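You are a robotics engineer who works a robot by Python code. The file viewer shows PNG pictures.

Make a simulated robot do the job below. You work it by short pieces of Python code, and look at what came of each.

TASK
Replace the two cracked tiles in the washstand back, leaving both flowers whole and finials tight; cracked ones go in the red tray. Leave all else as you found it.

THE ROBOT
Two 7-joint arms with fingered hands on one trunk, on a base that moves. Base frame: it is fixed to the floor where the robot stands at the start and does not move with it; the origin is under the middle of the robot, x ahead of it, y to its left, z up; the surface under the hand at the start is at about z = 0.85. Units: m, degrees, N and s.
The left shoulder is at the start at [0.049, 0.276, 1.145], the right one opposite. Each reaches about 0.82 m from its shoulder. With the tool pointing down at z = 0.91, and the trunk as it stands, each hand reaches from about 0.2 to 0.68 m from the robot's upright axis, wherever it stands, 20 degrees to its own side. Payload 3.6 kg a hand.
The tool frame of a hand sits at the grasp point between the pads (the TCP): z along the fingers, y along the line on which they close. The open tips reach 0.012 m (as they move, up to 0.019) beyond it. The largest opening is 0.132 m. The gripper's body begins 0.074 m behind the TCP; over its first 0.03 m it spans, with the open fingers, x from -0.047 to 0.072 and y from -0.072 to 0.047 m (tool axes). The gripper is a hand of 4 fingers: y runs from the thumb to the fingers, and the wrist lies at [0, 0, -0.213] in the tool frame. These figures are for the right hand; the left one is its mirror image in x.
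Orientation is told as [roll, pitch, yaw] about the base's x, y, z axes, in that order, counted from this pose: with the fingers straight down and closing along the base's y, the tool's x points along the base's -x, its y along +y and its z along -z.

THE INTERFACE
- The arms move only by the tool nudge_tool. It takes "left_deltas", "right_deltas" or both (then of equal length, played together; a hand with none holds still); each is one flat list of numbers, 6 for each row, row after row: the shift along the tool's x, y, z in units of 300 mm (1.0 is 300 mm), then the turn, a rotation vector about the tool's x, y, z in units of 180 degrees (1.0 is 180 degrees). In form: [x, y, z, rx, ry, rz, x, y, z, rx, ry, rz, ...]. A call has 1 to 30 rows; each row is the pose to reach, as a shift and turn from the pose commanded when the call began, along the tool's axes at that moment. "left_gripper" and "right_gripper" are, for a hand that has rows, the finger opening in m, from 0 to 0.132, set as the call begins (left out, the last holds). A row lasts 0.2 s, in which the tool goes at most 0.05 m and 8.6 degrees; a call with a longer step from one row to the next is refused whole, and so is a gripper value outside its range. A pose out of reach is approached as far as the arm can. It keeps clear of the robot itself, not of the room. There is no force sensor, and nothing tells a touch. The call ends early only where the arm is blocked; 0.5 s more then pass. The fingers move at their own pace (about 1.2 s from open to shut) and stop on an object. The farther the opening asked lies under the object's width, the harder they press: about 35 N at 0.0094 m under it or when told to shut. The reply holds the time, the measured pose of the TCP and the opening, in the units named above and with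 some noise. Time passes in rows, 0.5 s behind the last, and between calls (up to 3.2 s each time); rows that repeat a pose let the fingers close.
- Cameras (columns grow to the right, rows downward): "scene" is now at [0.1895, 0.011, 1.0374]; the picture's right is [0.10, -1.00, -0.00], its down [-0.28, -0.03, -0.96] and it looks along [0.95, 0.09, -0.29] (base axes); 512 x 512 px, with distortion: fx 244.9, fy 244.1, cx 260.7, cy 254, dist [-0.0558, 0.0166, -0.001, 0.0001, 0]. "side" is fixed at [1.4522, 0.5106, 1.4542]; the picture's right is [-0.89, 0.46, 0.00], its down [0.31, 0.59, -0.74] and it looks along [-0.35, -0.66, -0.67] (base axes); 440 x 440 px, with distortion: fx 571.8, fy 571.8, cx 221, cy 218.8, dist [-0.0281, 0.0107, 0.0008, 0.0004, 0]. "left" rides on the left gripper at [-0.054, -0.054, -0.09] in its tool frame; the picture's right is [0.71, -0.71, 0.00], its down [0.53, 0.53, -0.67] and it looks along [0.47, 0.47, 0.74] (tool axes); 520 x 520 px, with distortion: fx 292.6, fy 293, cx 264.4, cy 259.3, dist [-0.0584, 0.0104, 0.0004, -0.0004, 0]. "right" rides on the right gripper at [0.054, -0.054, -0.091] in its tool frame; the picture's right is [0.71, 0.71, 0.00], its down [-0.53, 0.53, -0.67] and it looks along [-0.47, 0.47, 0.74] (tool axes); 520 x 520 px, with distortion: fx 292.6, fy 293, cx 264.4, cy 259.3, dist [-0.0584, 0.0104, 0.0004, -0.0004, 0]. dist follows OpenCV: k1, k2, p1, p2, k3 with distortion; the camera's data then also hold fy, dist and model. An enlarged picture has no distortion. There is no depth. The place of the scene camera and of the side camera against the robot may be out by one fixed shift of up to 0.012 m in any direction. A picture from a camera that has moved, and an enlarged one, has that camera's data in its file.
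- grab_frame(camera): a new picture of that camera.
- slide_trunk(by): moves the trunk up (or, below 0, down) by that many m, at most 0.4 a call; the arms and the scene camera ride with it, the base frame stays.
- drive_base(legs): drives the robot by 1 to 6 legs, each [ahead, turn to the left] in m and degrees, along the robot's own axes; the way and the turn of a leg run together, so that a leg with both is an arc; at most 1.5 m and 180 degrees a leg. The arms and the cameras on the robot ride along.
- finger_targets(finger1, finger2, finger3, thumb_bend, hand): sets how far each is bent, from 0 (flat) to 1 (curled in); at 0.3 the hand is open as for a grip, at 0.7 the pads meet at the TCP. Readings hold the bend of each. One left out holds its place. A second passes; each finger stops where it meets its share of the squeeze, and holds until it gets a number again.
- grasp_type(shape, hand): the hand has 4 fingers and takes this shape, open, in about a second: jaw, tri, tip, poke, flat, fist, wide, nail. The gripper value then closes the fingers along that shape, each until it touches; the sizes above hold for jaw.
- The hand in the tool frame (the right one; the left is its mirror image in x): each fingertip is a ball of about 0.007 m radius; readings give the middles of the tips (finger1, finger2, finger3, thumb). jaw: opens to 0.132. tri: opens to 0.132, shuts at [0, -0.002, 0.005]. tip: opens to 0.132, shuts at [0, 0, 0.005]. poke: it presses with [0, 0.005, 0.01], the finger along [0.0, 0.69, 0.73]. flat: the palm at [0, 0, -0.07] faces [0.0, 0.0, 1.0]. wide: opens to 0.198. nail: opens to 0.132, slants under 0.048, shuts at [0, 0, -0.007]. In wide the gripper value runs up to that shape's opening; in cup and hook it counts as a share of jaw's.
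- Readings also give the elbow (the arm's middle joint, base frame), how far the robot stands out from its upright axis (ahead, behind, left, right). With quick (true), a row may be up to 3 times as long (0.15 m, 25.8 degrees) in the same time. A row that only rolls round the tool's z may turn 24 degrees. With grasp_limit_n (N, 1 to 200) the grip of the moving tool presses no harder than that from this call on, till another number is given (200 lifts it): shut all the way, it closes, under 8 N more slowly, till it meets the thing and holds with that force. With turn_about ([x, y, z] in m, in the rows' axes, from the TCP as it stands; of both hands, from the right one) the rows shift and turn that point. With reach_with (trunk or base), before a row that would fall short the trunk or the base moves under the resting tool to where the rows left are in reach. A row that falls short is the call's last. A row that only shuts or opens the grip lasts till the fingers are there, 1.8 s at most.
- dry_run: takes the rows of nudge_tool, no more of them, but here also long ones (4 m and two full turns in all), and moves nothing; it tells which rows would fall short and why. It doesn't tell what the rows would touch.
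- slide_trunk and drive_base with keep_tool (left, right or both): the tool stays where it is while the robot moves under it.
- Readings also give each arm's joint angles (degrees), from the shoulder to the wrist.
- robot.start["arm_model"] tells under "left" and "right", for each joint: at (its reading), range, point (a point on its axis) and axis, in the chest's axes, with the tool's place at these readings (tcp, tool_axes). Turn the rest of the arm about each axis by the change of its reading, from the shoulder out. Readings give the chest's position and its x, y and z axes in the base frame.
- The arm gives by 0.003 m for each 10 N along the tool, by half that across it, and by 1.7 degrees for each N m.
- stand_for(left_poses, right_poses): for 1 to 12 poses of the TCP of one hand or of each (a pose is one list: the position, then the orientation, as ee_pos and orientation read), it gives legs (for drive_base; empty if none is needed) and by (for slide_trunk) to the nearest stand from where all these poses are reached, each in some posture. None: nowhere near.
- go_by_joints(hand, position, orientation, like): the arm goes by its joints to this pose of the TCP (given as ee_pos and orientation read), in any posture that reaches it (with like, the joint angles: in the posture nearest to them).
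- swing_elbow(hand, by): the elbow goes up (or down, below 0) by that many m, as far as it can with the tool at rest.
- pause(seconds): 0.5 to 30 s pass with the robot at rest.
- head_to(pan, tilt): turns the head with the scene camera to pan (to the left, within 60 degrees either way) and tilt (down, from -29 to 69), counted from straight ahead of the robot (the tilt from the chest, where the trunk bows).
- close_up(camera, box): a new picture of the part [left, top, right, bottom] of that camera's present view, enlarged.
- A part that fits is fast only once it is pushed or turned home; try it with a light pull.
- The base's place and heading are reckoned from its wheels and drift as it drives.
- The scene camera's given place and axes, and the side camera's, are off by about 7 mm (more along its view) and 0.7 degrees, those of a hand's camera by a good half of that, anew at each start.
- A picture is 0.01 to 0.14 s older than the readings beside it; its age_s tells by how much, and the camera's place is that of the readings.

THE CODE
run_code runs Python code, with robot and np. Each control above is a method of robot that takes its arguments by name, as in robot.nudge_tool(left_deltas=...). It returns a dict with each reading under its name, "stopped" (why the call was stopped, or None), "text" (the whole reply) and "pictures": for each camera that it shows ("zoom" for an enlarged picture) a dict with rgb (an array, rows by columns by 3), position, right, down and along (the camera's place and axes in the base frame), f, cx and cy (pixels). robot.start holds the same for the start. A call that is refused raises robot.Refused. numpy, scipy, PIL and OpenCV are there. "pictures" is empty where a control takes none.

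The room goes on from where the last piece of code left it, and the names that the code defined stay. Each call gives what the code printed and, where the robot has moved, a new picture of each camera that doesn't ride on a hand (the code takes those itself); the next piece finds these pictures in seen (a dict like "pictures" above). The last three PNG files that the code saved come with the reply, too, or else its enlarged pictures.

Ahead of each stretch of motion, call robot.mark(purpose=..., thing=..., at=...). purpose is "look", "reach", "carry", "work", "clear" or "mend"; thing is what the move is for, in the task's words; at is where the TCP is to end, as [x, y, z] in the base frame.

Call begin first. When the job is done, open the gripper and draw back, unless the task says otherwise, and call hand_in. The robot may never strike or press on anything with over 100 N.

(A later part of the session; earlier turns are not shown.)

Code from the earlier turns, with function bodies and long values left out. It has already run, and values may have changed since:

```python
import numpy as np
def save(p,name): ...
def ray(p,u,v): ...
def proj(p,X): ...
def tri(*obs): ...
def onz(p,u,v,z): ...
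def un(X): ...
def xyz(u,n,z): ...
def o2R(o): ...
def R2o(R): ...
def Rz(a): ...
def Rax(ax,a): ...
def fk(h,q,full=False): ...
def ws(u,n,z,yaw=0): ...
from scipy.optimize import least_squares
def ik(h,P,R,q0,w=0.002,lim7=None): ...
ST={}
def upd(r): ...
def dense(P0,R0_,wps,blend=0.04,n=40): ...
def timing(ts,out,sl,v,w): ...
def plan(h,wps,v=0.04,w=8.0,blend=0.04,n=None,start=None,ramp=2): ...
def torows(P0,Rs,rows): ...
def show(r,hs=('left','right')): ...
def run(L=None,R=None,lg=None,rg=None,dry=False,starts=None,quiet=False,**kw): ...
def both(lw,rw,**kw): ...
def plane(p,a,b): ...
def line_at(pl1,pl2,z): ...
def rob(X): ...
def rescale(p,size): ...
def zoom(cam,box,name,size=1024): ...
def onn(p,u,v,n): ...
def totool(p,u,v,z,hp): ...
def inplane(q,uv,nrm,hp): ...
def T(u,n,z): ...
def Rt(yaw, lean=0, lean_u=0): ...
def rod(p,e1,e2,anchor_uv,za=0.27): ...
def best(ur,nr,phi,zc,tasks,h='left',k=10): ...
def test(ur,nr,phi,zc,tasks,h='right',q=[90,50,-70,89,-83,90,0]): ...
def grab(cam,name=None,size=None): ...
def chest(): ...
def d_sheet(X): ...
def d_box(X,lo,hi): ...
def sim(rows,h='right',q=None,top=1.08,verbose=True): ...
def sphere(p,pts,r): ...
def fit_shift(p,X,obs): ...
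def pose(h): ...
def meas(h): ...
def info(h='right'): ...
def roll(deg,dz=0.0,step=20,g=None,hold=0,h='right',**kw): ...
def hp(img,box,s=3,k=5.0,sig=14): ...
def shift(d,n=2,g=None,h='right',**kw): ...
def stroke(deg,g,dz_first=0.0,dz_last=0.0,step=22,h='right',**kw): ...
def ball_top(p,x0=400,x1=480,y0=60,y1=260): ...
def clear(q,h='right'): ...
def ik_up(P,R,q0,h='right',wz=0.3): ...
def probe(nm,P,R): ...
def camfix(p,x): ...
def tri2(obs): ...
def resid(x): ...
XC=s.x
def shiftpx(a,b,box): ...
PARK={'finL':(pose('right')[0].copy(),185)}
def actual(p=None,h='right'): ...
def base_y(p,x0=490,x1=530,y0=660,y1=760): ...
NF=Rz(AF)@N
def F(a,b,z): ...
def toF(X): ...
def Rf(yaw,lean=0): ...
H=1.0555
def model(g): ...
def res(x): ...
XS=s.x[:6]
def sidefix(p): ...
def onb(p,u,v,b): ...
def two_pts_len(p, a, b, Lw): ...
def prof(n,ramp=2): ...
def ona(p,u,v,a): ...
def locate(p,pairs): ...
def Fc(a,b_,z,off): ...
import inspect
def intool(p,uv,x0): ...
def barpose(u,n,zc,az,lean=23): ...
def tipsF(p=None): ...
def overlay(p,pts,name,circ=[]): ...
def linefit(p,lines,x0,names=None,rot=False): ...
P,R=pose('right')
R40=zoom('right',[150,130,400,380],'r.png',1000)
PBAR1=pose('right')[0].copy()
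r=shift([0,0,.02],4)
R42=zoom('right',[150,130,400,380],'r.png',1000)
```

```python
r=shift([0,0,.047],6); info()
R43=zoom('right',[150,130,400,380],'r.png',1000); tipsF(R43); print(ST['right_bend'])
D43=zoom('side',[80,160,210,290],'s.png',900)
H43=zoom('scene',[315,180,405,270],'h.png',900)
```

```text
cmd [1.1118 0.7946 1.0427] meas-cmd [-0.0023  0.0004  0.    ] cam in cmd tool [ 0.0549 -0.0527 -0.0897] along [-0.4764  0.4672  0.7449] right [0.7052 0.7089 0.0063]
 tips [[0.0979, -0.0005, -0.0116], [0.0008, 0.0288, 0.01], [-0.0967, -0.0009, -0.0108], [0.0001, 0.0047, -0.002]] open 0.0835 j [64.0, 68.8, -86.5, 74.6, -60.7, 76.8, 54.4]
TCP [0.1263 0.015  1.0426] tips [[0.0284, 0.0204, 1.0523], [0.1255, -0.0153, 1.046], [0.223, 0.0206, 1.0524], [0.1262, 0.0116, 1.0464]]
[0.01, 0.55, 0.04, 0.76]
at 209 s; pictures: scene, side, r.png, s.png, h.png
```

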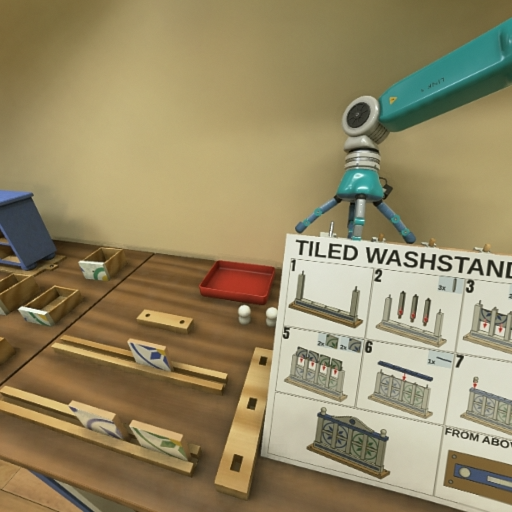

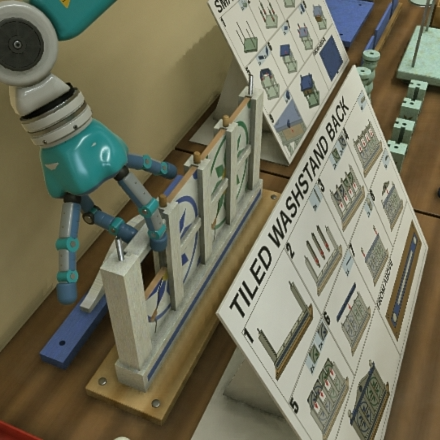

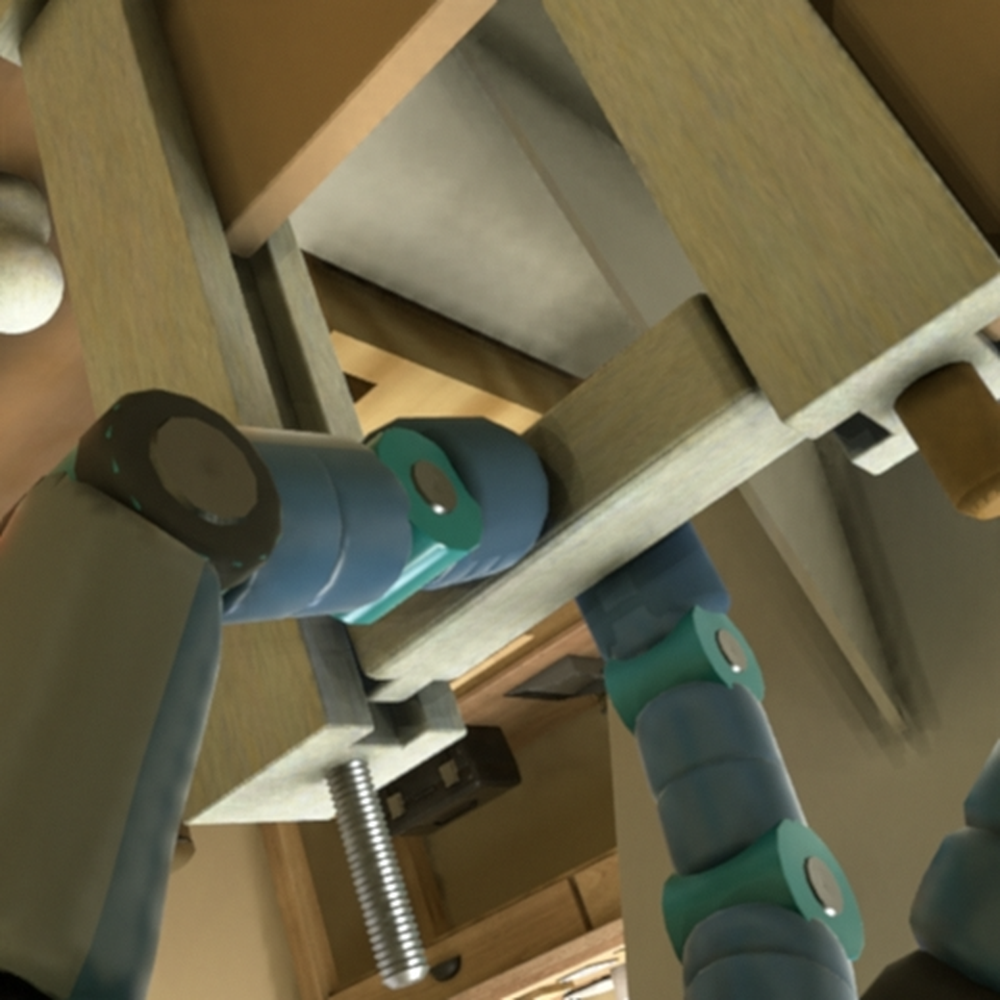

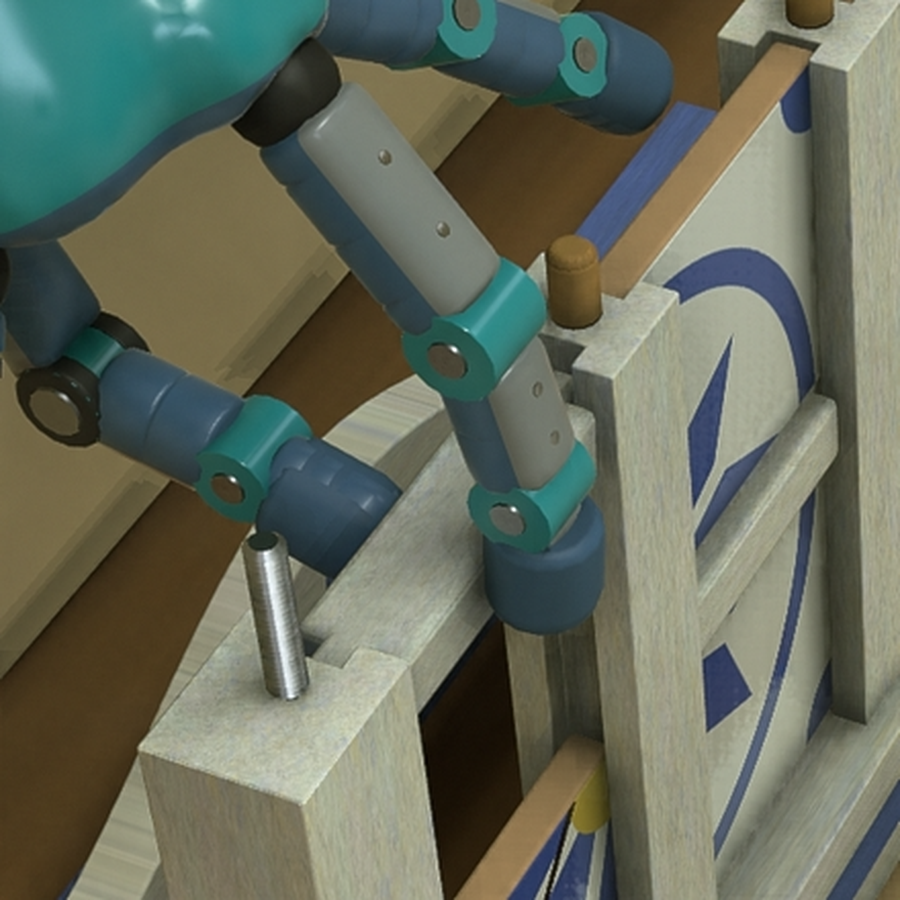

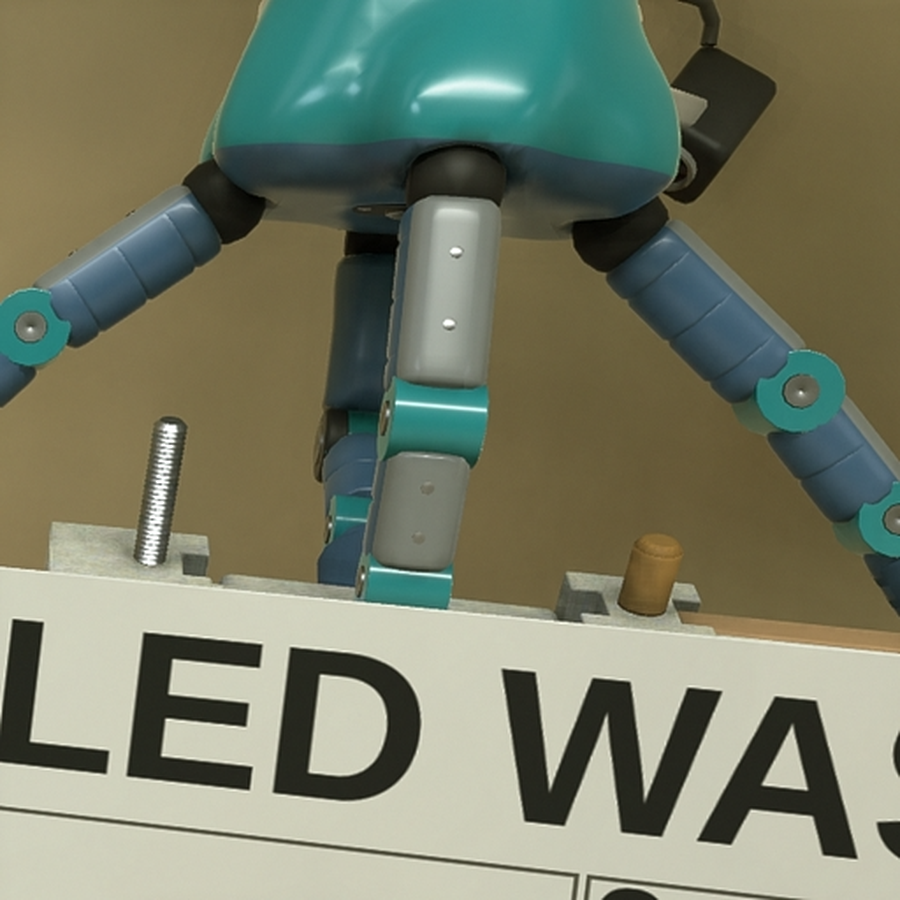

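```python
DS=sidefix(zoom('side',[150,40,350,240],'s.png',1000))
pts=[T(u,n,.848) for u in (.55,.6,.65,.7,.75) for n in(.7,.75,.8,.85,.9)]
overlay(DS,pts,'o.png')
def barpose(u,n,zc,az,lean=26):
    R=Rz(az)@Rf(90,lean); back=Rz(az)@NF
    return T(u,n,zc-0.0018)+back*0.0163,R
for u,n in [(.66,.78),(.68,.76),(.64,.76),(.6,.78)]:
    for az in (0,-20,20,45):
        probe(f'{u} {n} {az}',*barpose(u,n,.855,az))
```

```text
0.66 0.78 0    nat [ 18.  61. -89.  11. -35.  73. -21.] 0.013 0.026 [0.79 0.65 1.21] | up [ 18.  61. -89.  11. -35.  73. -21.] 0.013 0.027 [0.79 0.65 1.21]
0.66 0.78 -20  nat [ 14.  63. -87.  11. -25.  74.  -8.] 0.018 0.031 [0.77 0.65 1.21] | up [ 14.  63. -89.  11. -23.  73.  -8.] 0.018 0.031 [0.77 0.65 1.21]
0.66 0.78 20   nat [ 20.  59. -87.  11. -47.  72. -34.] 0.004 0.022 [0.81 0.66 1.2 ] | up [ 21.  59. -91.  12. -42.  71. -34.] 0.004 0.024 [0.81 0.66 1.21]
0.66 0.78 45   nat [ 20.  72. -84.  44. -67.  57. -32.] 0.0 0.064 [0.77 0.67 1.26] | up [  36.   69. -125.   44.  -34.   48.  -42.] 0.0 0.077 [0.81 0.7  1.27]
0.68 0.76 0    nat [ 18.  60. -85.  11. -39.  75. -20.] 0.002 0.02 [0.8  0.65 1.2 ] | up [ 19.  60. -96.  12. -29.  74. -20.] 0.002 0.022 [0.79 0.65 1.21]
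0.68 0.76 -20  nat [ 14.  61. -87.  11. -25.  76.  -7.] 0.007 0.024 [0.78 0.64 1.21] | up [ 15.  61. -89.  11. -23.  76.  -8.] 0.007 0.025 [0.78 0.64 1.21]
0.68 0.76 20   nat [ 16.  69. -76.  36. -59.  65. -20.] 0.0 0.055 [0.77 0.66 1.25] | up [  31.   68. -121.   36.  -22.   58.  -30.] 0.0 0.067 [0.8  0.69 1.26]
0.68 0.76 45   nat [ 22.  76. -89.  56. -69.  52. -23.] 0.0 0.069 [0.76 0.68 1.28] | up [  42.   72. -130.   56.  -38.   41.  -35.] 0.0 0.083 [0.81 0.7  1.3 ]
0.64 0.76 0    nat [ 15.  62. -89.  11. -33.  73. -24.] 0.01 0.026 [0.78 0.65 1.21] | up [ 15.  62. -89.  11. -32.  73. -24.] 0.01 0.026 [0.78 0.65 1.21]
0.64 0.76 -20  nat [ 11.  63. -88.  11. -22.  74. -11.] 0.016 0.033 [0.76 0.64 1.21] | up [ 11.  63. -89.  11. -21.  74. -11.] 0.016 0.034 [0.76 0.64 1.21]
0.64 0.76 20   nat [ 16.  60. -77.  11. -54.  72. -35.] 0.0 0.018 [0.79 0.65 1.2 ] | up [  20.   62. -107.   16.  -26.   68.  -37.] 0.001 0.029 [0.79 0.66 1.21]
0.64 0.76 45   nat [ 18.  75. -86.  49. -65.  53. -32.] 0.0 0.068 [0.75 0.67 1.27] | up [  34.   72. -123.   49.  -37.   44.  -41.] 0.0 0.075 [0.79 0.69 1.28]
0.6 0.78 0     nat [ 13.  63. -87.  11. -33.  69. -26.] 0.026 0.035 [0.77 0.64 1.21] | up [ 13.  64. -88.  11. -32.  69. -26.] 0.026 0.035 [0.77 0.64 1.21]
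0.6 0.78 -20   nat [ 10.  65. -90.  11. -18.  70. -13.] 0.033 0.044 [0.75 0.63 1.22] | up [  9.  65. -90.  11. -18.  70. -13.] 0.033 0.044 [0.75 0.63 1.22]
0.6 0.78 20    nat [ 15.  62. -89.  11. -40.  67. -39.] 0.016 0.027 [0.78 0.65 1.21] | up [ 15.  62. -89.  11. -40.  67. -39.] 0.016 0.028 [0.78 0.65 1.21]
0.6 0.78 45    nat [ 14.  65. -74.  23. -66.  62. -49.] 0.0 0.039 [0.77 0.65 1.22] | up [  22.   65. -112.   23.  -32.   56.  -54.] 0.0 0.044 [0.79 0.66 1.23]
at 209 s; pictures: s.png, o.png
```

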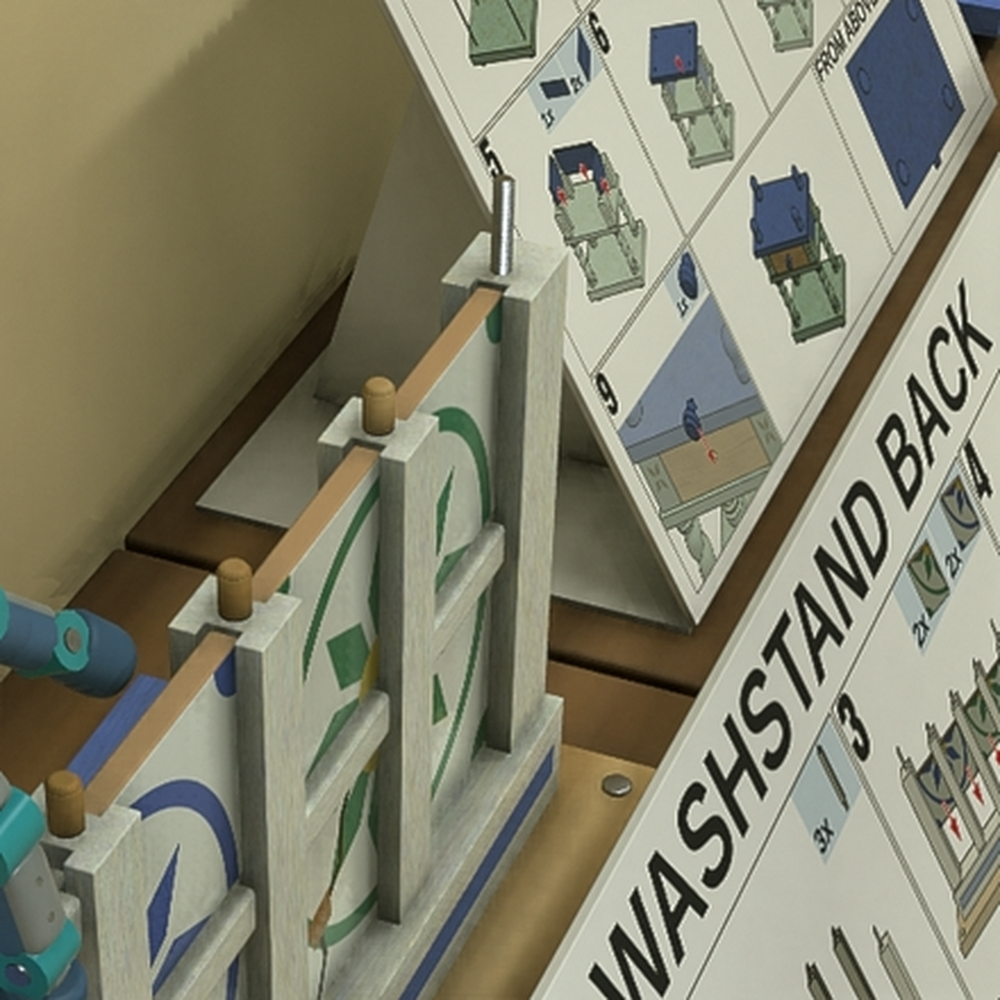

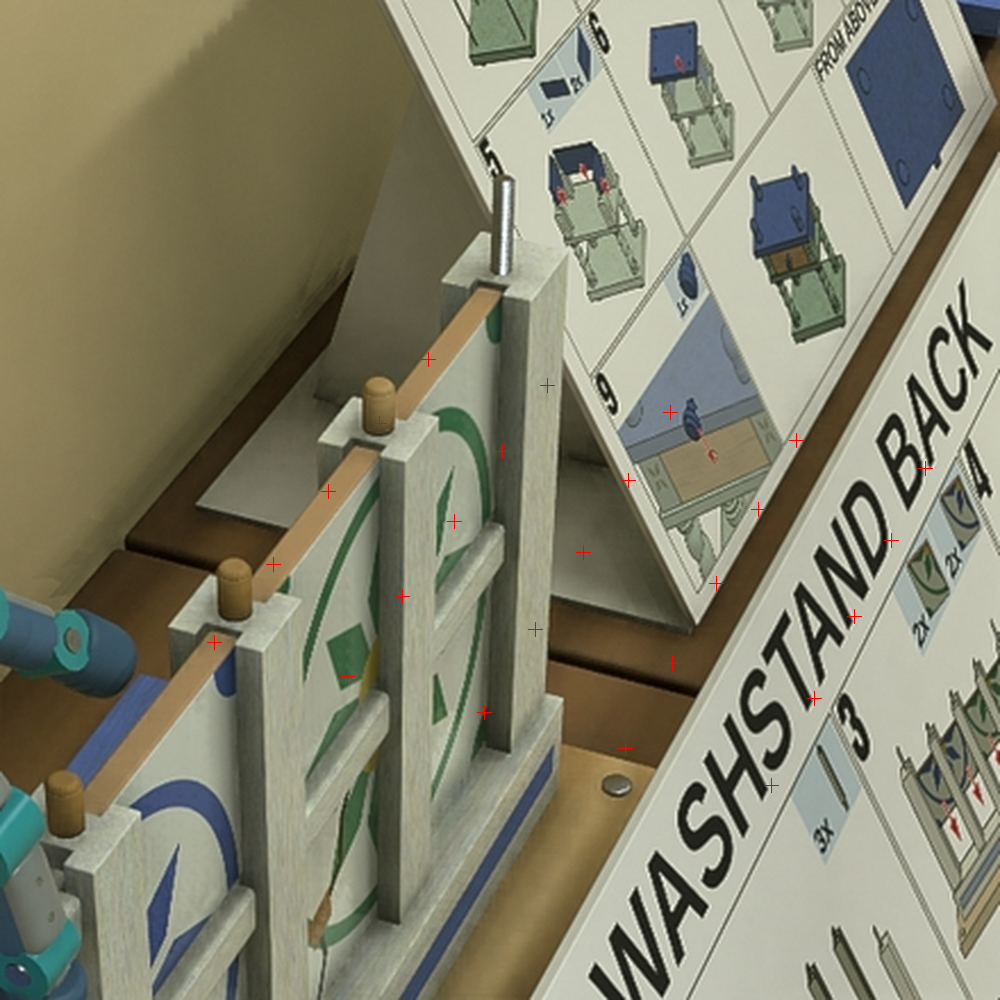

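```python
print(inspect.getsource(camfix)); print(XC,XS); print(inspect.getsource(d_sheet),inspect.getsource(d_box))
HA=zoom('scene',[0,240,300,512],'h.png',1200)
HAc=camfix(HA,XC)
overlay(HAc,[T(1.305,.74,.848),T(1.246,.748,.848),T(1.401,.4752,.92),T(1.469,.4752,.92),T(1.389,.59,.92),T(1.457,.59,.92),T(1.308,.475,.92),T(1.377,.475,.92),T(1.408,.677,.863),T(1.527,.707,.863),T(1.272,.806,.875),T(1.435,.806,.875),T(1.435,.927,.875),T(1.272,.927,.875)],'h.png')
```

```text
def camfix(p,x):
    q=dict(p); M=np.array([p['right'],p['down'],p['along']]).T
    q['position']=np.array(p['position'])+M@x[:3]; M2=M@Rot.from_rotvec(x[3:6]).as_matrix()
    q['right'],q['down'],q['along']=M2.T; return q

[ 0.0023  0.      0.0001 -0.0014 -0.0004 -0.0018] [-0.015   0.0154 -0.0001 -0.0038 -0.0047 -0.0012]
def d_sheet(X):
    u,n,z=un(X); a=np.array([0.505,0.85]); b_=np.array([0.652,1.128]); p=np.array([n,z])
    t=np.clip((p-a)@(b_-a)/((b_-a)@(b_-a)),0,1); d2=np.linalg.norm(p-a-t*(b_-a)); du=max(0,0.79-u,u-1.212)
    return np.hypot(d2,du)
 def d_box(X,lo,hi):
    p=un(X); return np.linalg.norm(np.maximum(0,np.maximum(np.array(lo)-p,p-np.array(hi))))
at 209 s; pictures: h.png
```

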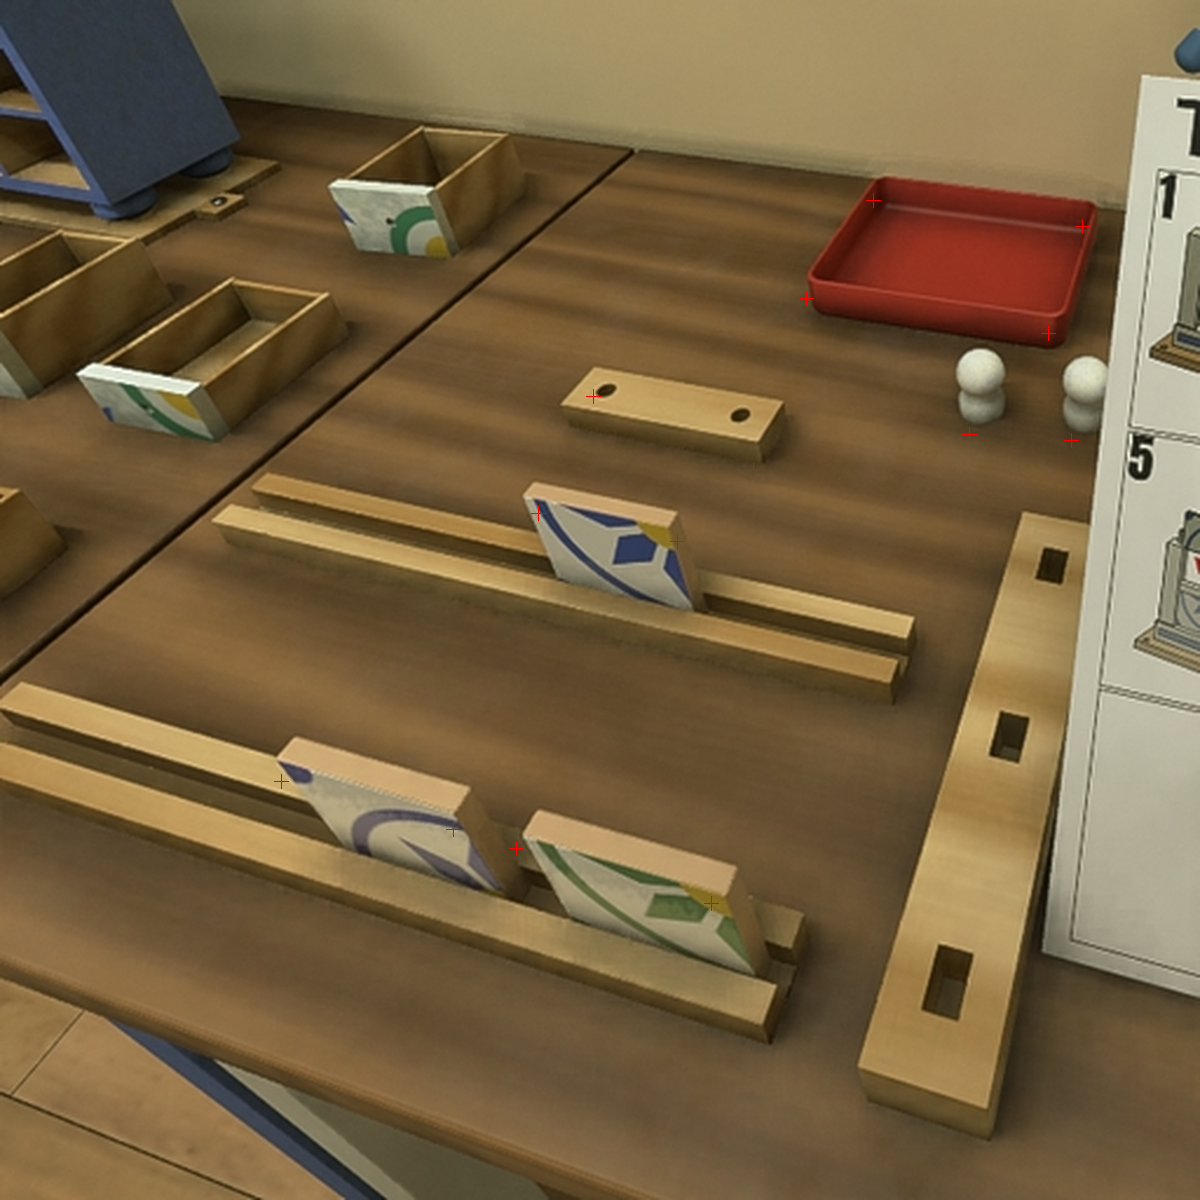

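```python
obsC=[(HA,T(1.435,.4752,.92),(374,776)),(HA,T(1.305,.74,.848),(982,407)),(HA,T(1.246,.748,.848),(1086,416)),(HA,T(1.305,.74,.884),(981,372)),(HA,T(1.246,.748,.884),(1086,380)),
      (H43,F(.1664,0,H+.028),(172,419)),(H43,F(.1664,0,H),(150,562)),(H43,F(.0831,0,H),(645,608)),(H43,F(.0831,0,H+.013),(658,541))]
def resC(x):
    return np.concatenate([(proj(camfix(p,x),X)[0]-np.array(uv))/p['f']*np.linalg.norm(X-p['position'])*1000 for p,X,uv in obsC]+[x[:3]/.01,x[3:]/.012])
s=least_squares(resC,np.zeros(6),x_scale=1e-3); XC2=s.x; print(XC2,resC(XC2).round(1))
def scfix(p): return camfix(p,XC2)
HAc=scfix(HA)
for nm,uv,z in [('crest BL',(594,367),.863),('crest BR',(785,401),.863),('crest FR',(759,440),.863),('crest FL',(562,404),.863),('crest FR bot',(763,462),.848),
   ('rack BR',(915,617),.866),('rack FR',(889,681),.866),('rack FRbot',(892,704),.848),('rack BL',(267,474),.866),('rack FL',(212,520),.866),
   ('frack BR',(805,913),.866),('frack FR',(765,1012),.866),('frack FRbot',(770,1043),.848),
   ('munt BL',(1023,513),.866),('munt FL',(860,1068),.866),('munt FR',(990,1107),.866),('munt FRbot',(988,1138),.848),('sheet corner',(1042,951),.85),
   ('tray rim FR',(1066,318),.872),('tray rim FL',(806,279),.872),('tray rim BL',(878,176),.872),('tray rim BR',(1099,202),.872),('tray FRbot',(1058,347),.848),
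   ('blue TLf',(524,497),.92),('blue TRb',(680,510),.92),('blue TRf',(672,526),.92),('blue TLb',(534,483),.92),('green TLf',(523,838),.92),('green TRf',(723,897),.92),('green TRb',(738,866),.92),('green TLb',(540,810),.92),
   ('up1 TLf',(276,760),.92),('up1 TRb',(471,787),.92)]:
    print(f'{nm:13s}',un(onz(HAc,*uv,z)))
for nm,uv,n_ in [('sheet top',(1141,75),.652),('sheet top',(1141,75),.64)]: print(nm,un(onn(HAc,*uv,n_)))
```

```text
[-0.0033  0.0117  0.0117 -0.0089 -0.0087 -0.0045] [-1.9  0.9  1.7  2.8  1.2  1.5  1.  -4.2  2.1 -4.9  0.1  0.8 -0.1  0.5
 -2.1  1.  -1.   1.1 -0.3  1.2  1.2 -0.7 -0.7 -0.4]
crest BL      [1.534  0.7092 0.863 ]
crest BR      [1.4123 0.7089 0.863 ]
crest FR      [1.413  0.6797 0.863 ]
crest FL      [1.5331 0.6792 0.863 ]
crest FR bot  [1.4123 0.678  0.848 ]
rack BR       [1.2964 0.6001 0.866 ]
rack FR       [1.2973 0.5709 0.866 ]
rack FRbot    [1.2978 0.5714 0.848 ]
rack BL       [1.6458 0.601  0.866 ]
rack FL       [1.6462 0.5724 0.866 ]
frack BR      [1.2966 0.4898 0.866 ]
frack FR      [1.2977 0.4631 0.866 ]
frack FRbot   [1.2977 0.4608 0.848 ]
munt BL       [1.2632 0.6634 0.866 ]
munt FL       [1.2634 0.4574 0.866 ]
munt FR       [1.2225 0.4579 0.866 ]
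munt FRbot    [1.223  0.4554 0.848 ]
sheet corner  [1.217  0.5029 0.85  ]
tray rim FR   [1.2704 0.8029 0.872 ]
tray rim FL   [1.4425 0.8032 0.872 ]
tray rim BL   [1.4438 0.9325 0.872 ]
tray rim BR   [1.2727 0.9344 0.872 ]
tray FRbot    [1.2751 0.8024 0.848 ]
blue TLf      [1.4625 0.5826 0.92  ]
blue TRb      [1.3938 0.5914 0.92  ]
blue TRf      [1.3926 0.5835 0.92  ]
blue TLb      [1.4633 0.59   0.92  ]
green TLf     [1.3746 0.4713 0.92  ]
green TRf     [1.3064 0.4711 0.92  ]
green TRb     [1.306  0.4792 0.92  ]
green TLb     [1.3747 0.4793 0.92  ]
up1 TLf       [1.4698 0.4729 0.92  ]
up1 TRb       [1.4009 0.4802 0.92  ]
sheet top [1.2168 0.652  1.1132]
sheet top [1.2155 0.64   1.119 ]
at 209 s; pictures: none, as the robot has not moved
```

```python
OB={'crest':([1.412,.679,.84],[1.534,.709,.863]),'brack':([1.297,.571,.84],[1.646,.600,.866]),'frack':([1.297,.462,.84],[1.646,.490,.866]),
    'munt':([1.222,.457,.84],[1.263,.663,.867]),'trayF':([1.27,.803,.84],[1.443,.808,.873]),'trayB':([1.27,.928,.84],[1.443,.934,.873]),'trayR':([1.27,.803,.84],[1.275,.934,.873]),'trayL':([1.438,.803,.84],[1.443,.934,.873]),
    'blue':([1.393,.583,.84],[1.463,.591,.921]),'green':([1.306,.471,.84],[1.375,.48,.921]),'up':([1.401,.472,.84],[1.47,.481,.921]),
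    'finL':([1.292,.727,.84],[1.318,.753,.897]),'finR':([1.233,.735,.84],[1.259,.761,.897]),'frame':([.79,.762,.84],[1.168,.792,1.084]),'plate':([.77,.72,.84],[1.2,.84,.864]),
    'rail':([.8,.87,.84],[1.17,.902,.90]),'wall':([0,.958,0],[3,2,3])}
def seg(a,b,n): return [np.array(a)+(np.array(b)-np.array(a))*t for t in np.linspace(0,1,n)]
HP=[(x,.01) for x in seg((0,-.035,-.075),(0,-.032,-.033),4)+seg((0,-.032,-.033),(0,-.011,-.0155),3)]+[(x,.009) for x in seg((0,.035,-.075),(0,.046,-.035),4)]
HP+=[(x,.009) for s_ in(1,-1) for x in seg((s_*.035,0,-.075),(s_*.098,0,-.011),8)]+[(np.array([.054,-.054,-.091]),.016),(np.array([.064,-.064,-.107]),.02),(np.array([0,0,-.112]),.047),(np.array([0,0,-.16]),.045),(np.array([0,0,-.213]),.05)]
HTIP=[(np.array([0,.0045,-.002]),.008),(np.array([0,.029,.009]),.008),(np.array([0,.044,.006]),.008)]
def hclear(P,R,skip=(),pts=None,det=False):
    pts=HP+HTIP if pts is None else pts
    X=np.array([un(P+R@x) for x,_ in pts]); rad=np.array([r_ for _,r_ in pts]); out={}
    for k,(lo,hi) in OB.items():
        if k in skip: continue
        out[k]=float((np.linalg.norm(np.maximum(0,np.maximum(np.array(lo)-X,X-np.array(hi))),axis=1)-rad).min())
    out['sheet']=min(d_sheet(P+R@x)-r_ for x,r_ in pts)
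    k=min(out,key=out.get); return (out[k],k) if not det else {k:round(v,3) for k,v in out.items() if v<.03}
c0,Rc=chest(); cand=[]
spots=[(u,n,.848,None) for u in np.arange(1.29,1.52,.02) for n in list(np.arange(.63,.79,.015))+[.53]]+[(u,.5855,.866,'brack') for u in(1.32,1.335,1.35,1.52,1.55)]+[(u,.694,.863,'crest') for u in(1.44,1.47)]+[(u,.476,.866,'frack') for u in (1.52,1.55)]+[(1.243,n,.867,'munt') for n in(.62,.64)]
for u,n,zs,sup in spots:
    for az in range(-165,181,15):
        P,R=barpose(u,n,zs+.0067,az)
        barp=[(R.T@(T(u,n,zs+.0067)+R[:,0]*s_-P),.009) for s_ in(-.028,0,.028)]
        c1,k=hclear(P,R,skip=(sup,),pts=HP+HTIP+barp)
        if c1<.008: continue
        q,e,ea=ik('right',Rc.T@(P-c0),Rc.T@R,[72,60,-82,100,-88,73,0],lim7=500)
        if e>.001 or q[3]<20: continue
        cand.append((round(c1,3),k,clear(q)[0],round(u,3),round(n,3),sup,az,np.round(q)))
cand=[c for c in cand if c[2]>.01]; cand.sort(key=lambda c:-min(c[0]*2,c[2]))
for c in cand[:25]: print(c)
```

```text
(np.float64(0.018), 'sheet', np.float64(0.017), 1.243, 0.64, 'munt', 150, array([  65.,   21., -106.,   79., -121.,   76.,  -19.]))
(0.008, 'frame', np.float64(0.017), 1.243, 0.62, 'munt', -15, array([ 48.,  41., -81.,  72., -80.,  55.,  87.]))
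(0.018, 'finR', np.float64(0.016), 1.243, 0.64, 'munt', 15, array([ 54.,  30., -82.,  52., -78.,  71.,  54.]))
(0.009, 'blue', np.float64(0.012), 1.243, 0.64, 'munt', 135, array([  65.,   19., -104.,   71., -113.,   78.,  -13.]))
at 209 s; pictures: none, as the robot has not moved
```

```python
OB['post']=OB['frame']
def pathclear(rows,extra=[],skip=(),i0=0):
    worst={}
    for i,(P,R) in enumerate(rows):
        if i<i0: continue
        for k,v in hclear(P,R,skip=skip,pts=HP+HTIP+extra,det=True).items():
            if k not in worst or v<worst[k][0]: worst[k]=(v,i)
    return worst
del OB['post']
def armclear(rows,q=None):
    c0,Rc=chest(); q=list(ST['right_joint angles']) if q is None else q; w=(9,0)
    for i,(P,R) in enumerate(rows):
        q,e,ea=ik('right',Rc.T@(P-c0),Rc.T@R,q); c=clear(q)[0]
        if c<w[0]: w=(float(c),i)
    return w,round(e,4),np.round(q)
P0,R0_=pose('right')
for u,n in [(1.243,.645),(1.25,.645),(1.25,.635),(1.243,.63)]:
  for az in (0,10,20,30,40):
    P,R=barpose(u,n,.866+.0067,az)
    wps=[(P0+[0,0,.06],R0_),(T(1.27,.76,1.11),R),(T(1.275,.71,.94),R),(P+[0,0,.02],R),(P,R)]
    rows=plan('right',wps,v=.04)
    print(u,n,az,len(rows),armclear(rows),pathclear(rows,skip=('munt',),i0=4))
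```

```text
1.243 0.645 0 14 ((0.031, 13), np.float64(0.0), array([ 56.,  36., -90.,  58., -68.,  61.,  65.])) {'frame': (-0.01, 12), 'finR': (0.011, 13)}
1.243 0.645 10 14 ((0.026, 13), np.float64(0.0), array([ 57.,  32., -91.,  53., -69.,  65.,  56.])) {'frame': (-0.002, 6), 'finL': (0.03, 11), 'finR': (0.012, 13)}
1.243 0.645 20 14 ((0.019, 13), np.float64(0.0), array([ 59.,  28., -92.,  48., -70.,  69.,  47.])) {'frame': (0.003, 6), 'finL': (0.021, 13), 'finR': (0.016, 13), 'plate': (0.019, 13), 'brack': (0.027, 13)}
1.243 0.645 30 14 ((0.01, 13), np.float64(0.0), array([ 60.,  25., -93.,  44., -71.,  73.,  39.])) {'frame': (0.012, 7), 'finL': (0.016, 13), 'finR': (0.016, 13), 'brack': (0.012, 13), 'plate': (0.01, 13)}
1.243 0.645 40 15 ((0.0, 14), np.float64(0.0), array([ 61.,  21., -95.,  41., -73.,  75.,  31.])) {'frame': (0.02, 11), 'finL': (0.019, 14), 'brack': (0.006, 14), 'finR': (0.017, 14), 'plate': (0.008, 14)}
1.25 0.645 0 14 ((0.03, 13), np.float64(0.0), array([ 56.,  34., -90.,  56., -68.,  61.,  65.])) {'frame': (-0.003, 12), 'finR': (0.011, 13)}
1.25 0.645 10 14 ((0.024, 13), np.float64(0.0), array([ 58.,  30., -91.,  51., -68.,  66.,  55.])) {'frame': (-0.002, 6), 'finL': (0.024, 13), 'finR': (0.012, 13)}
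1.25 0.645 20 14 ((0.016, 13), np.float64(0.0), array([ 59.,  26., -92.,  45., -69.,  70.,  46.])) {'frame': (0.003, 6), 'finL': (0.016, 13), 'finR': (0.016, 13), 'plate': (0.019, 13), 'brack': (0.027, 13)}
1.25 0.645 30 14 ((0.007, 13), np.float64(0.0), array([ 60.,  23., -93.,  41., -71.,  73.,  38.])) {'frame': (0.012, 7), 'finL': (0.013, 13), 'brack': (0.012, 13), 'finR': (0.016, 13), 'plate': (0.01, 13)}
1.25 0.645 40 15 ((-0.004, 14), np.float64(0.0), array([ 61.,  19., -95.,  37., -73.,  76.,  29.])) {'frame': (0.022, 11), 'finL': (0.019, 14), 'brack': (0.006, 14), 'finR': (0.018, 14), 'plate': (0.008, 14)}
1.25 0.635 0 14 ((0.026, 13), np.float64(0.0), array([ 56.,  35., -90.,  59., -69.,  60.,  67.])) {'frame': (-0.002, 12), 'finR': (0.02, 13)}
1.25 0.635 10 14 ((0.02, 13), np.float64(0.0), array([ 57.,  31., -91.,  54., -69.,  65.,  58.])) {'frame': (-0.002, 6), 'finL': (0.028, 11), 'finR': (0.021, 13)}
1.25 0.635 20 14 ((0.013, 13), np.float64(0.0), array([ 59.,  27., -92.,  49., -70.,  69.,  49.])) {'frame': (0.003, 6), 'finL': (0.022, 13), 'finR': (0.016, 13), 'brack': (0.018, 13), 'plate': (0.028, 13)}
1.25 0.635 30 14 ((0.004, 13), np.float64(0.0), array([ 60.,  24., -93.,  45., -71.,  72.,  40.])) {'frame': (0.012, 7), 'finL': (0.022, 13), 'brack': (0.007, 13), 'finR': (0.016, 13), 'plate': (0.016, 13)}
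1.25 0.635 40 16 ((-0.006, 15), np.float64(0.0), array([ 61.,  20., -95.,  41., -73.,  75.,  32.])) {'frame': (0.021, 12), 'finL': (0.02, 15), 'brack': (0.006, 15), 'plate': (0.009, 15), 'finR': (0.02, 15)}
1.243 0.63 0 14 ((0.025, 13), np.float64(0.0), array([ 56.,  36., -90.,  62., -70.,  59.,  68.])) {'frame': (-0.005, 12), 'finR': (0.024, 13)}
1.243 0.63 10 14 ((0.02, 13), np.float64(0.0), array([ 57.,  33., -91.,  57., -70.,  64.,  59.])) {'frame': (-0.002, 6), 'finR': (0.025, 13), 'brack': (0.029, 13)}
1.243 0.63 20 14 ((0.014, 13), np.float64(0.0), array([ 58.,  29., -92.,  53., -71.,  68.,  51.])) {'frame': (0.003, 6), 'finL': (0.029, 11), 'brack': (0.014, 13), 'finR': (0.017, 13)}
1.243 0.63 30 15 ((0.005, 14), np.float64(0.0), array([ 60.,  26., -94.,  49., -72.,  71.,  42.])) {'frame': (0.012, 7), 'finL': (0.028, 14), 'brack': (0.006, 14), 'finR': (0.016, 14), 'plate': (0.02, 14)}
1.243 0.63 40 16 ((-0.005, 15), np.float64(0.0), array([ 61.,  23., -95.,  46., -74.,  74.,  35.])) {'frame': (0.019, 12), 'brack': (0.006, 15), 'finR': (0.017, 15), 'plate': (0.011, 15), 'finL': (0.024, 15)}
at 209 s; pictures: none, as the robot has not moved
```

```python
PBP,RBP=barpose(1.247,.640,.866+.0067,12)
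P0,R0_=pose('right')
wps=[(P0+[0,0,.065],R0_),(T(1.30,.76,1.10),RBP),(T(1.285,.69,.95),RBP),(PBP+[0,0,.012],RBP)]
rows=plan('right',wps,v=.032,blend=.035)
print(len(rows),armclear(rows),pathclear(rows,skip=('munt',),i0=3)); print([un(p_).round(3).tolist() for p_,_ in rows]); sim(rows,top=1.056)
```

```text
17 ((0.029, 16), np.float64(0.0), array([ 59.,  32., -91.,  56., -69.,  66.,  57.])) {'frame': (0.018, 3), 'wall': (0.028, 3), 'finL': (0.027, 14), 'finR': (0.023, 16)}
[[1.112, 0.795, 1.053], [1.112, 0.795, 1.075], [1.124, 0.792, 1.102], [1.155, 0.787, 1.106], [1.186, 0.781, 1.105], [1.218, 0.775, 1.103], [1.249, 0.769, 1.102], [1.28, 0.763, 1.099], [1.297, 0.75, 1.077], [1.295, 0.736, 1.049], [1.292, 0.723, 1.02], [1.289, 0.709, 0.991], [1.285, 0.696, 0.962], [1.276, 0.682, 0.935], [1.264, 0.669, 0.909], [1.255, 0.66, 0.892], [1.25, 0.656, 0.883]]
end q [ 59.  32. -91.  56. -69.  66.  57.] elbow [1.0432 0.6859 1.245 ] {'reach': (-0.0, 16), 'ang': (-0.0, 16), 'jmargin': (24.79, 7), 'fore-sheet': (0.024, 16), 'fore-wall': (0.024, 1), 'fore-frame': (0.036, 16), 'cam-wall': (0.036, 1), 'cam-frame': (0.023, 16)}
at 209 s; pictures: none, as the robot has not moved
```

```python
wps=[(P0+[0,0,.088],R0_),(T(1.30,.76,1.115),RBP),(T(1.285,.69,.95),RBP),(PBP+[0,0,.012],RBP)]
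rows=plan('right',wps,v=.03,blend=.03)
print(len(rows),armclear(rows),pathclear(rows,skip=('munt',),i0=3)); print([un(p_).round(3).tolist() for p_,_ in rows][:6])
robot.mark(purpose='carry',thing='cross bar of the blue bay, to rest on the wooden holder',at=[float(x) for x in PBP])
r=run(R=rows); info()
R44=zoom('right',[150,130,400,380],'r.png',1000); tipsF(R44)
H44=zoom('scene',[200,290,320,410],'h.png',900)
```

```text
20 ((0.029, 19), np.float64(0.0), array([ 59.,  32., -91.,  56., -69.,  66.,  57.])) {'wall': (0.022, 3), 'frame': (0.02, 19), 'finL': (0.027, 17), 'finR': (0.023, 19)}
[[1.112, 0.795, 1.052], [1.112, 0.795, 1.072], [1.112, 0.795, 1.1], [1.123, 0.793, 1.125], [1.151, 0.787, 1.127], [1.179, 0.782, 1.125]]
t 214.1 stopped None
right unz [1.2504 0.6562 0.885 ] ori [25.7 -0.2 50.8] open 0.0835 fingers bend [0.01, 0.55, 0.04, 0.76] q [59.3, 33.6, -92.1, 57.4, -68.7, 65.1, 57.6]
 cmd [1.2502 0.656  0.8829] meas-cmd [0.0001 0.0003 0.0021] cam in cmd tool [ 0.0535 -0.0534 -0.0926] along [-0.4782  0.467   0.7438] right [0.7045 0.7096 0.0073]
 tips [[0.0979, -0.0005, -0.0116], [0.0008, 0.0288, 0.01], [-0.0967, -0.0009, -0.0108], [0.0001, 0.0044, -0.0035]] open 0.0835 j [59.3, 33.6, -92.1, 57.4, -68.7, 65.1, 57.6]
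TCP [ 0.265  -0.1234  0.8852] tips [[0.1702, -0.0979, 0.8948], [0.258, -0.1528, 0.8886], [0.3607, -0.1379, 0.8951], [0.2644, -0.1257, 0.8902]]
at 214 s; pictures: scene, side, r.png, h.png
```

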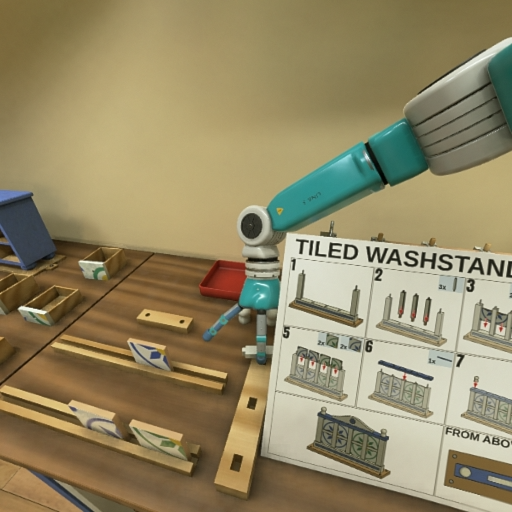

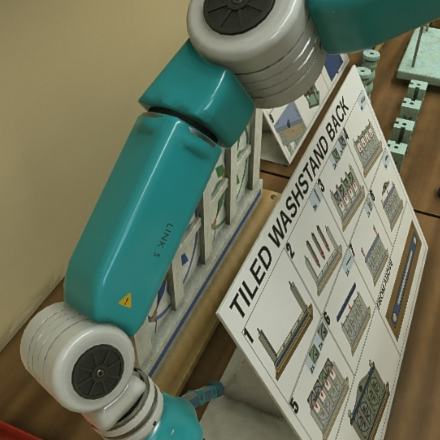

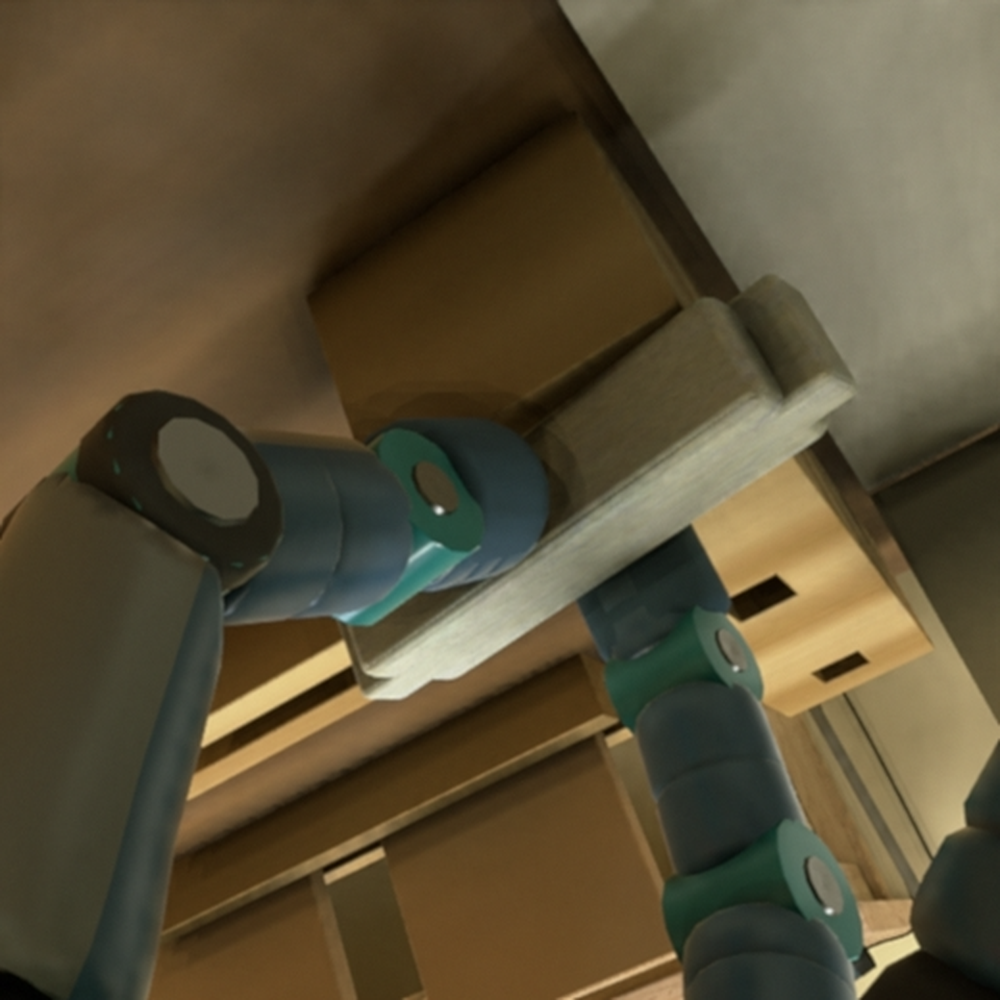

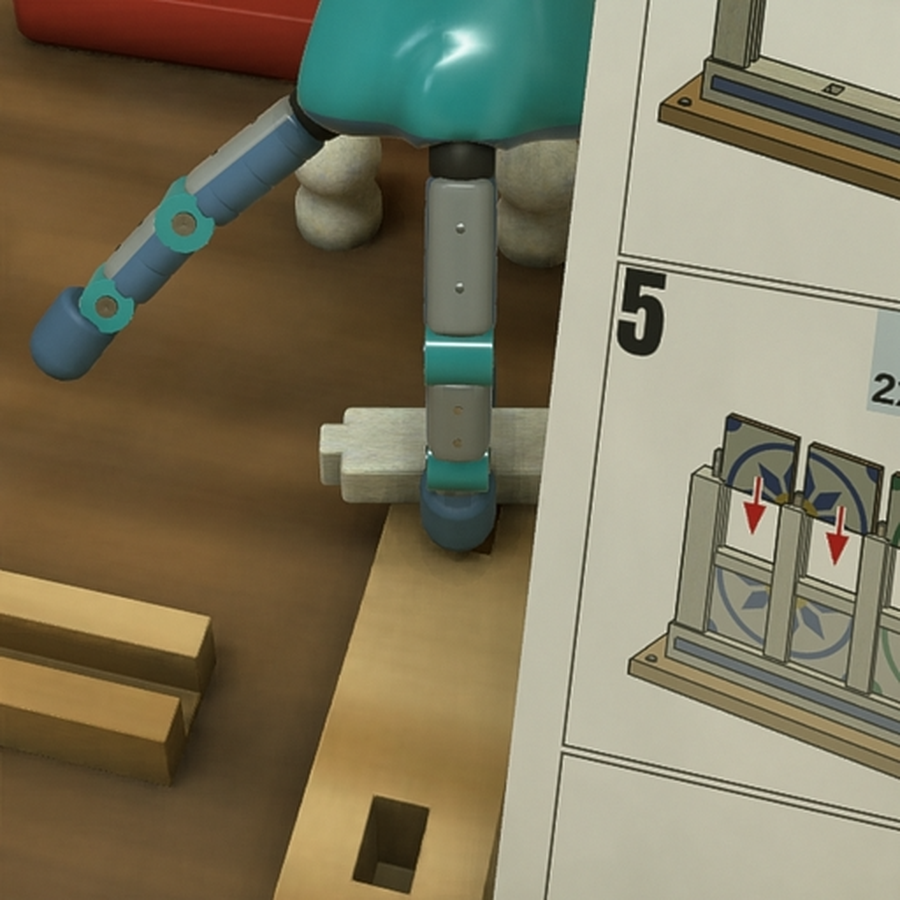

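```python
Hc=scfix(H44)
for a_,b_ in [((373,796),(730,601)),((429,807),(778,575)),((411,893),(797,593))]:
    X,e=tri((Hc,*a_),(R44,*b_)); print(un(X),e)
# bar corners
for a_,b_ in [((343,408),(365,680)),((320,425),(368,697))]:
    X,e=tri((Hc,*a_),(R44,*b_)); print('bar',un(X),e)
for uv in [(578,113),(308,300)]: print('holder foot',un(onz(R44,*uv,.848)))
for uv in [(932,648),(790,716)]: print('holder near top',un(onn(R44,*uv,.4575)))
print(un(onn(R44,680,305,.664)))
A_=zoom('right',[260,140,380,260],'o.png',900)
```

```text
[1.2472 0.563  0.8773] [0.0002, 0.0002]
[1.2367 0.5637 0.8771] [0.001, 0.001]
[1.2368 0.5475 0.8761] [0.0013, 0.0013]
bar [1.2761 0.6421 0.8927] [0.0004, 0.0004]
bar [1.2799 0.6362 0.8923] [0.0001, 0.0001]
holder foot [1.2238 0.6519 0.848 ]
holder foot [1.2634 0.652  0.848 ]
holder near top [1.2254 0.4575 0.8749]
holder near top [1.2636 0.4575 0.8753]
[1.2227 0.664  0.8851]
at 214 s; pictures: o.png
```

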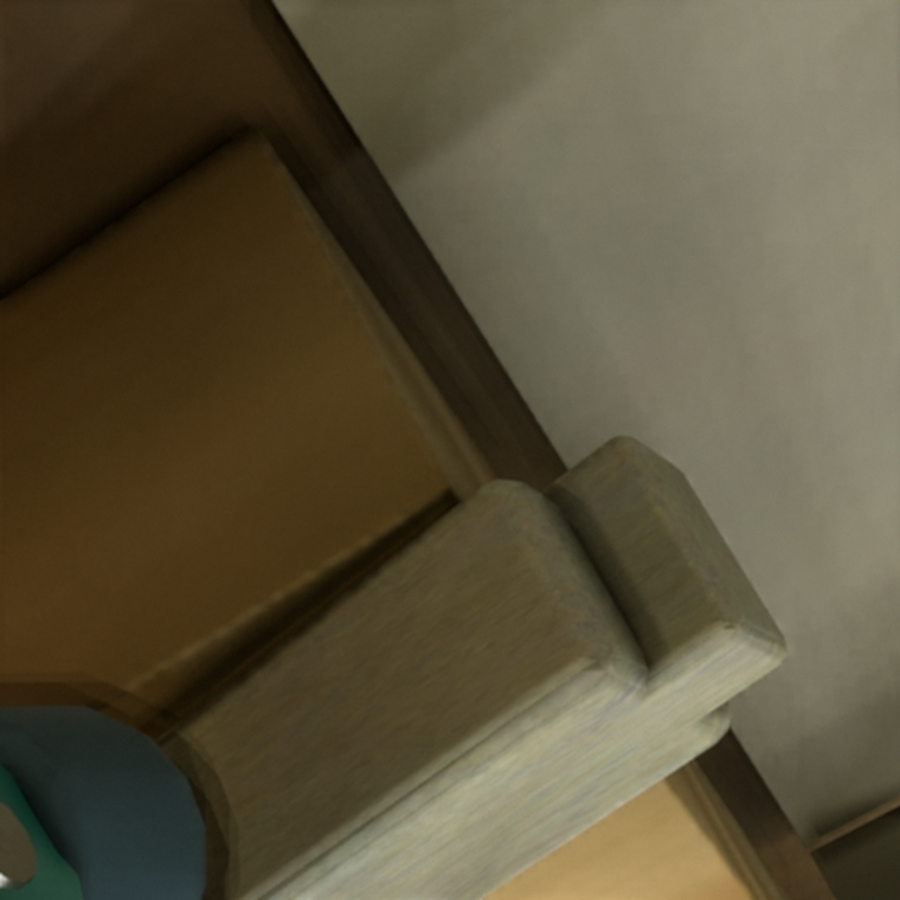

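```python
for nm,uv,x0 in [('f2PIP',(823,885),.009),('f2DIP',(732,652),.008),('thPIP',(208,467),.009),('thDIP',(434,485),.008)]: print(nm,intool(R44,uv,x0).round(4))
OB['munt']=([1.222,.457,.84],[1.264,.653,.878])
r=shift([0,0,-.0028],2); info()
R45=zoom('right',[150,130,400,380],'r0.png',1000)
PARK['bar1']=tuple(x.copy() for x in pose('right'))
robot.mark(purpose='clear',thing='cross bar of the blue bay',at=[float(x) for x in pose('right')[0]+[0,0,.02]])
r=upd(robot.finger_targets(hand='right',finger2=0.47))
print(ST['right_bend'],np.round(ST['right_fingertips'],4).tolist())
R46=zoom('right',[150,130,400,380],'r.png',1000)
H46=zoom('scene',[200,290,320,410],'h.png',900)
```

```text
f2PIP [ 0.009   0.0388 -0.0333]
f2DIP [ 0.008   0.0339 -0.0068]
thPIP [ 0.009  -0.0324 -0.0326]
thDIP [ 0.008  -0.0113 -0.0161]
 cmd [1.2502 0.656  0.8801] meas-cmd [-0.0007  0.001   0.0011] cam in cmd tool [ 0.0545 -0.055  -0.0913] along [-0.4775  0.4694  0.7427] right [0.7042 0.71   0.0042]
 tips [[0.0979, -0.0005, -0.0116], [0.0002, 0.0295, 0.0113], [-0.0967, -0.0009, -0.0108], [0.0001, 0.004, -0.0046]] open 0.0834 j [58.8, 32.9, -92.0, 55.9, -68.5, 65.3, 56.7]
[0.01, 0.47, 0.04, 0.79] [[0.0979, -0.0005, -0.0116], [-0.0004, 0.0433, 0.0093], [-0.0967, -0.0009, -0.0108], [0.001, 0.0059, -0.0037]]
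at 216 s; pictures: scene, side, r0.png, r.png, h.png
```

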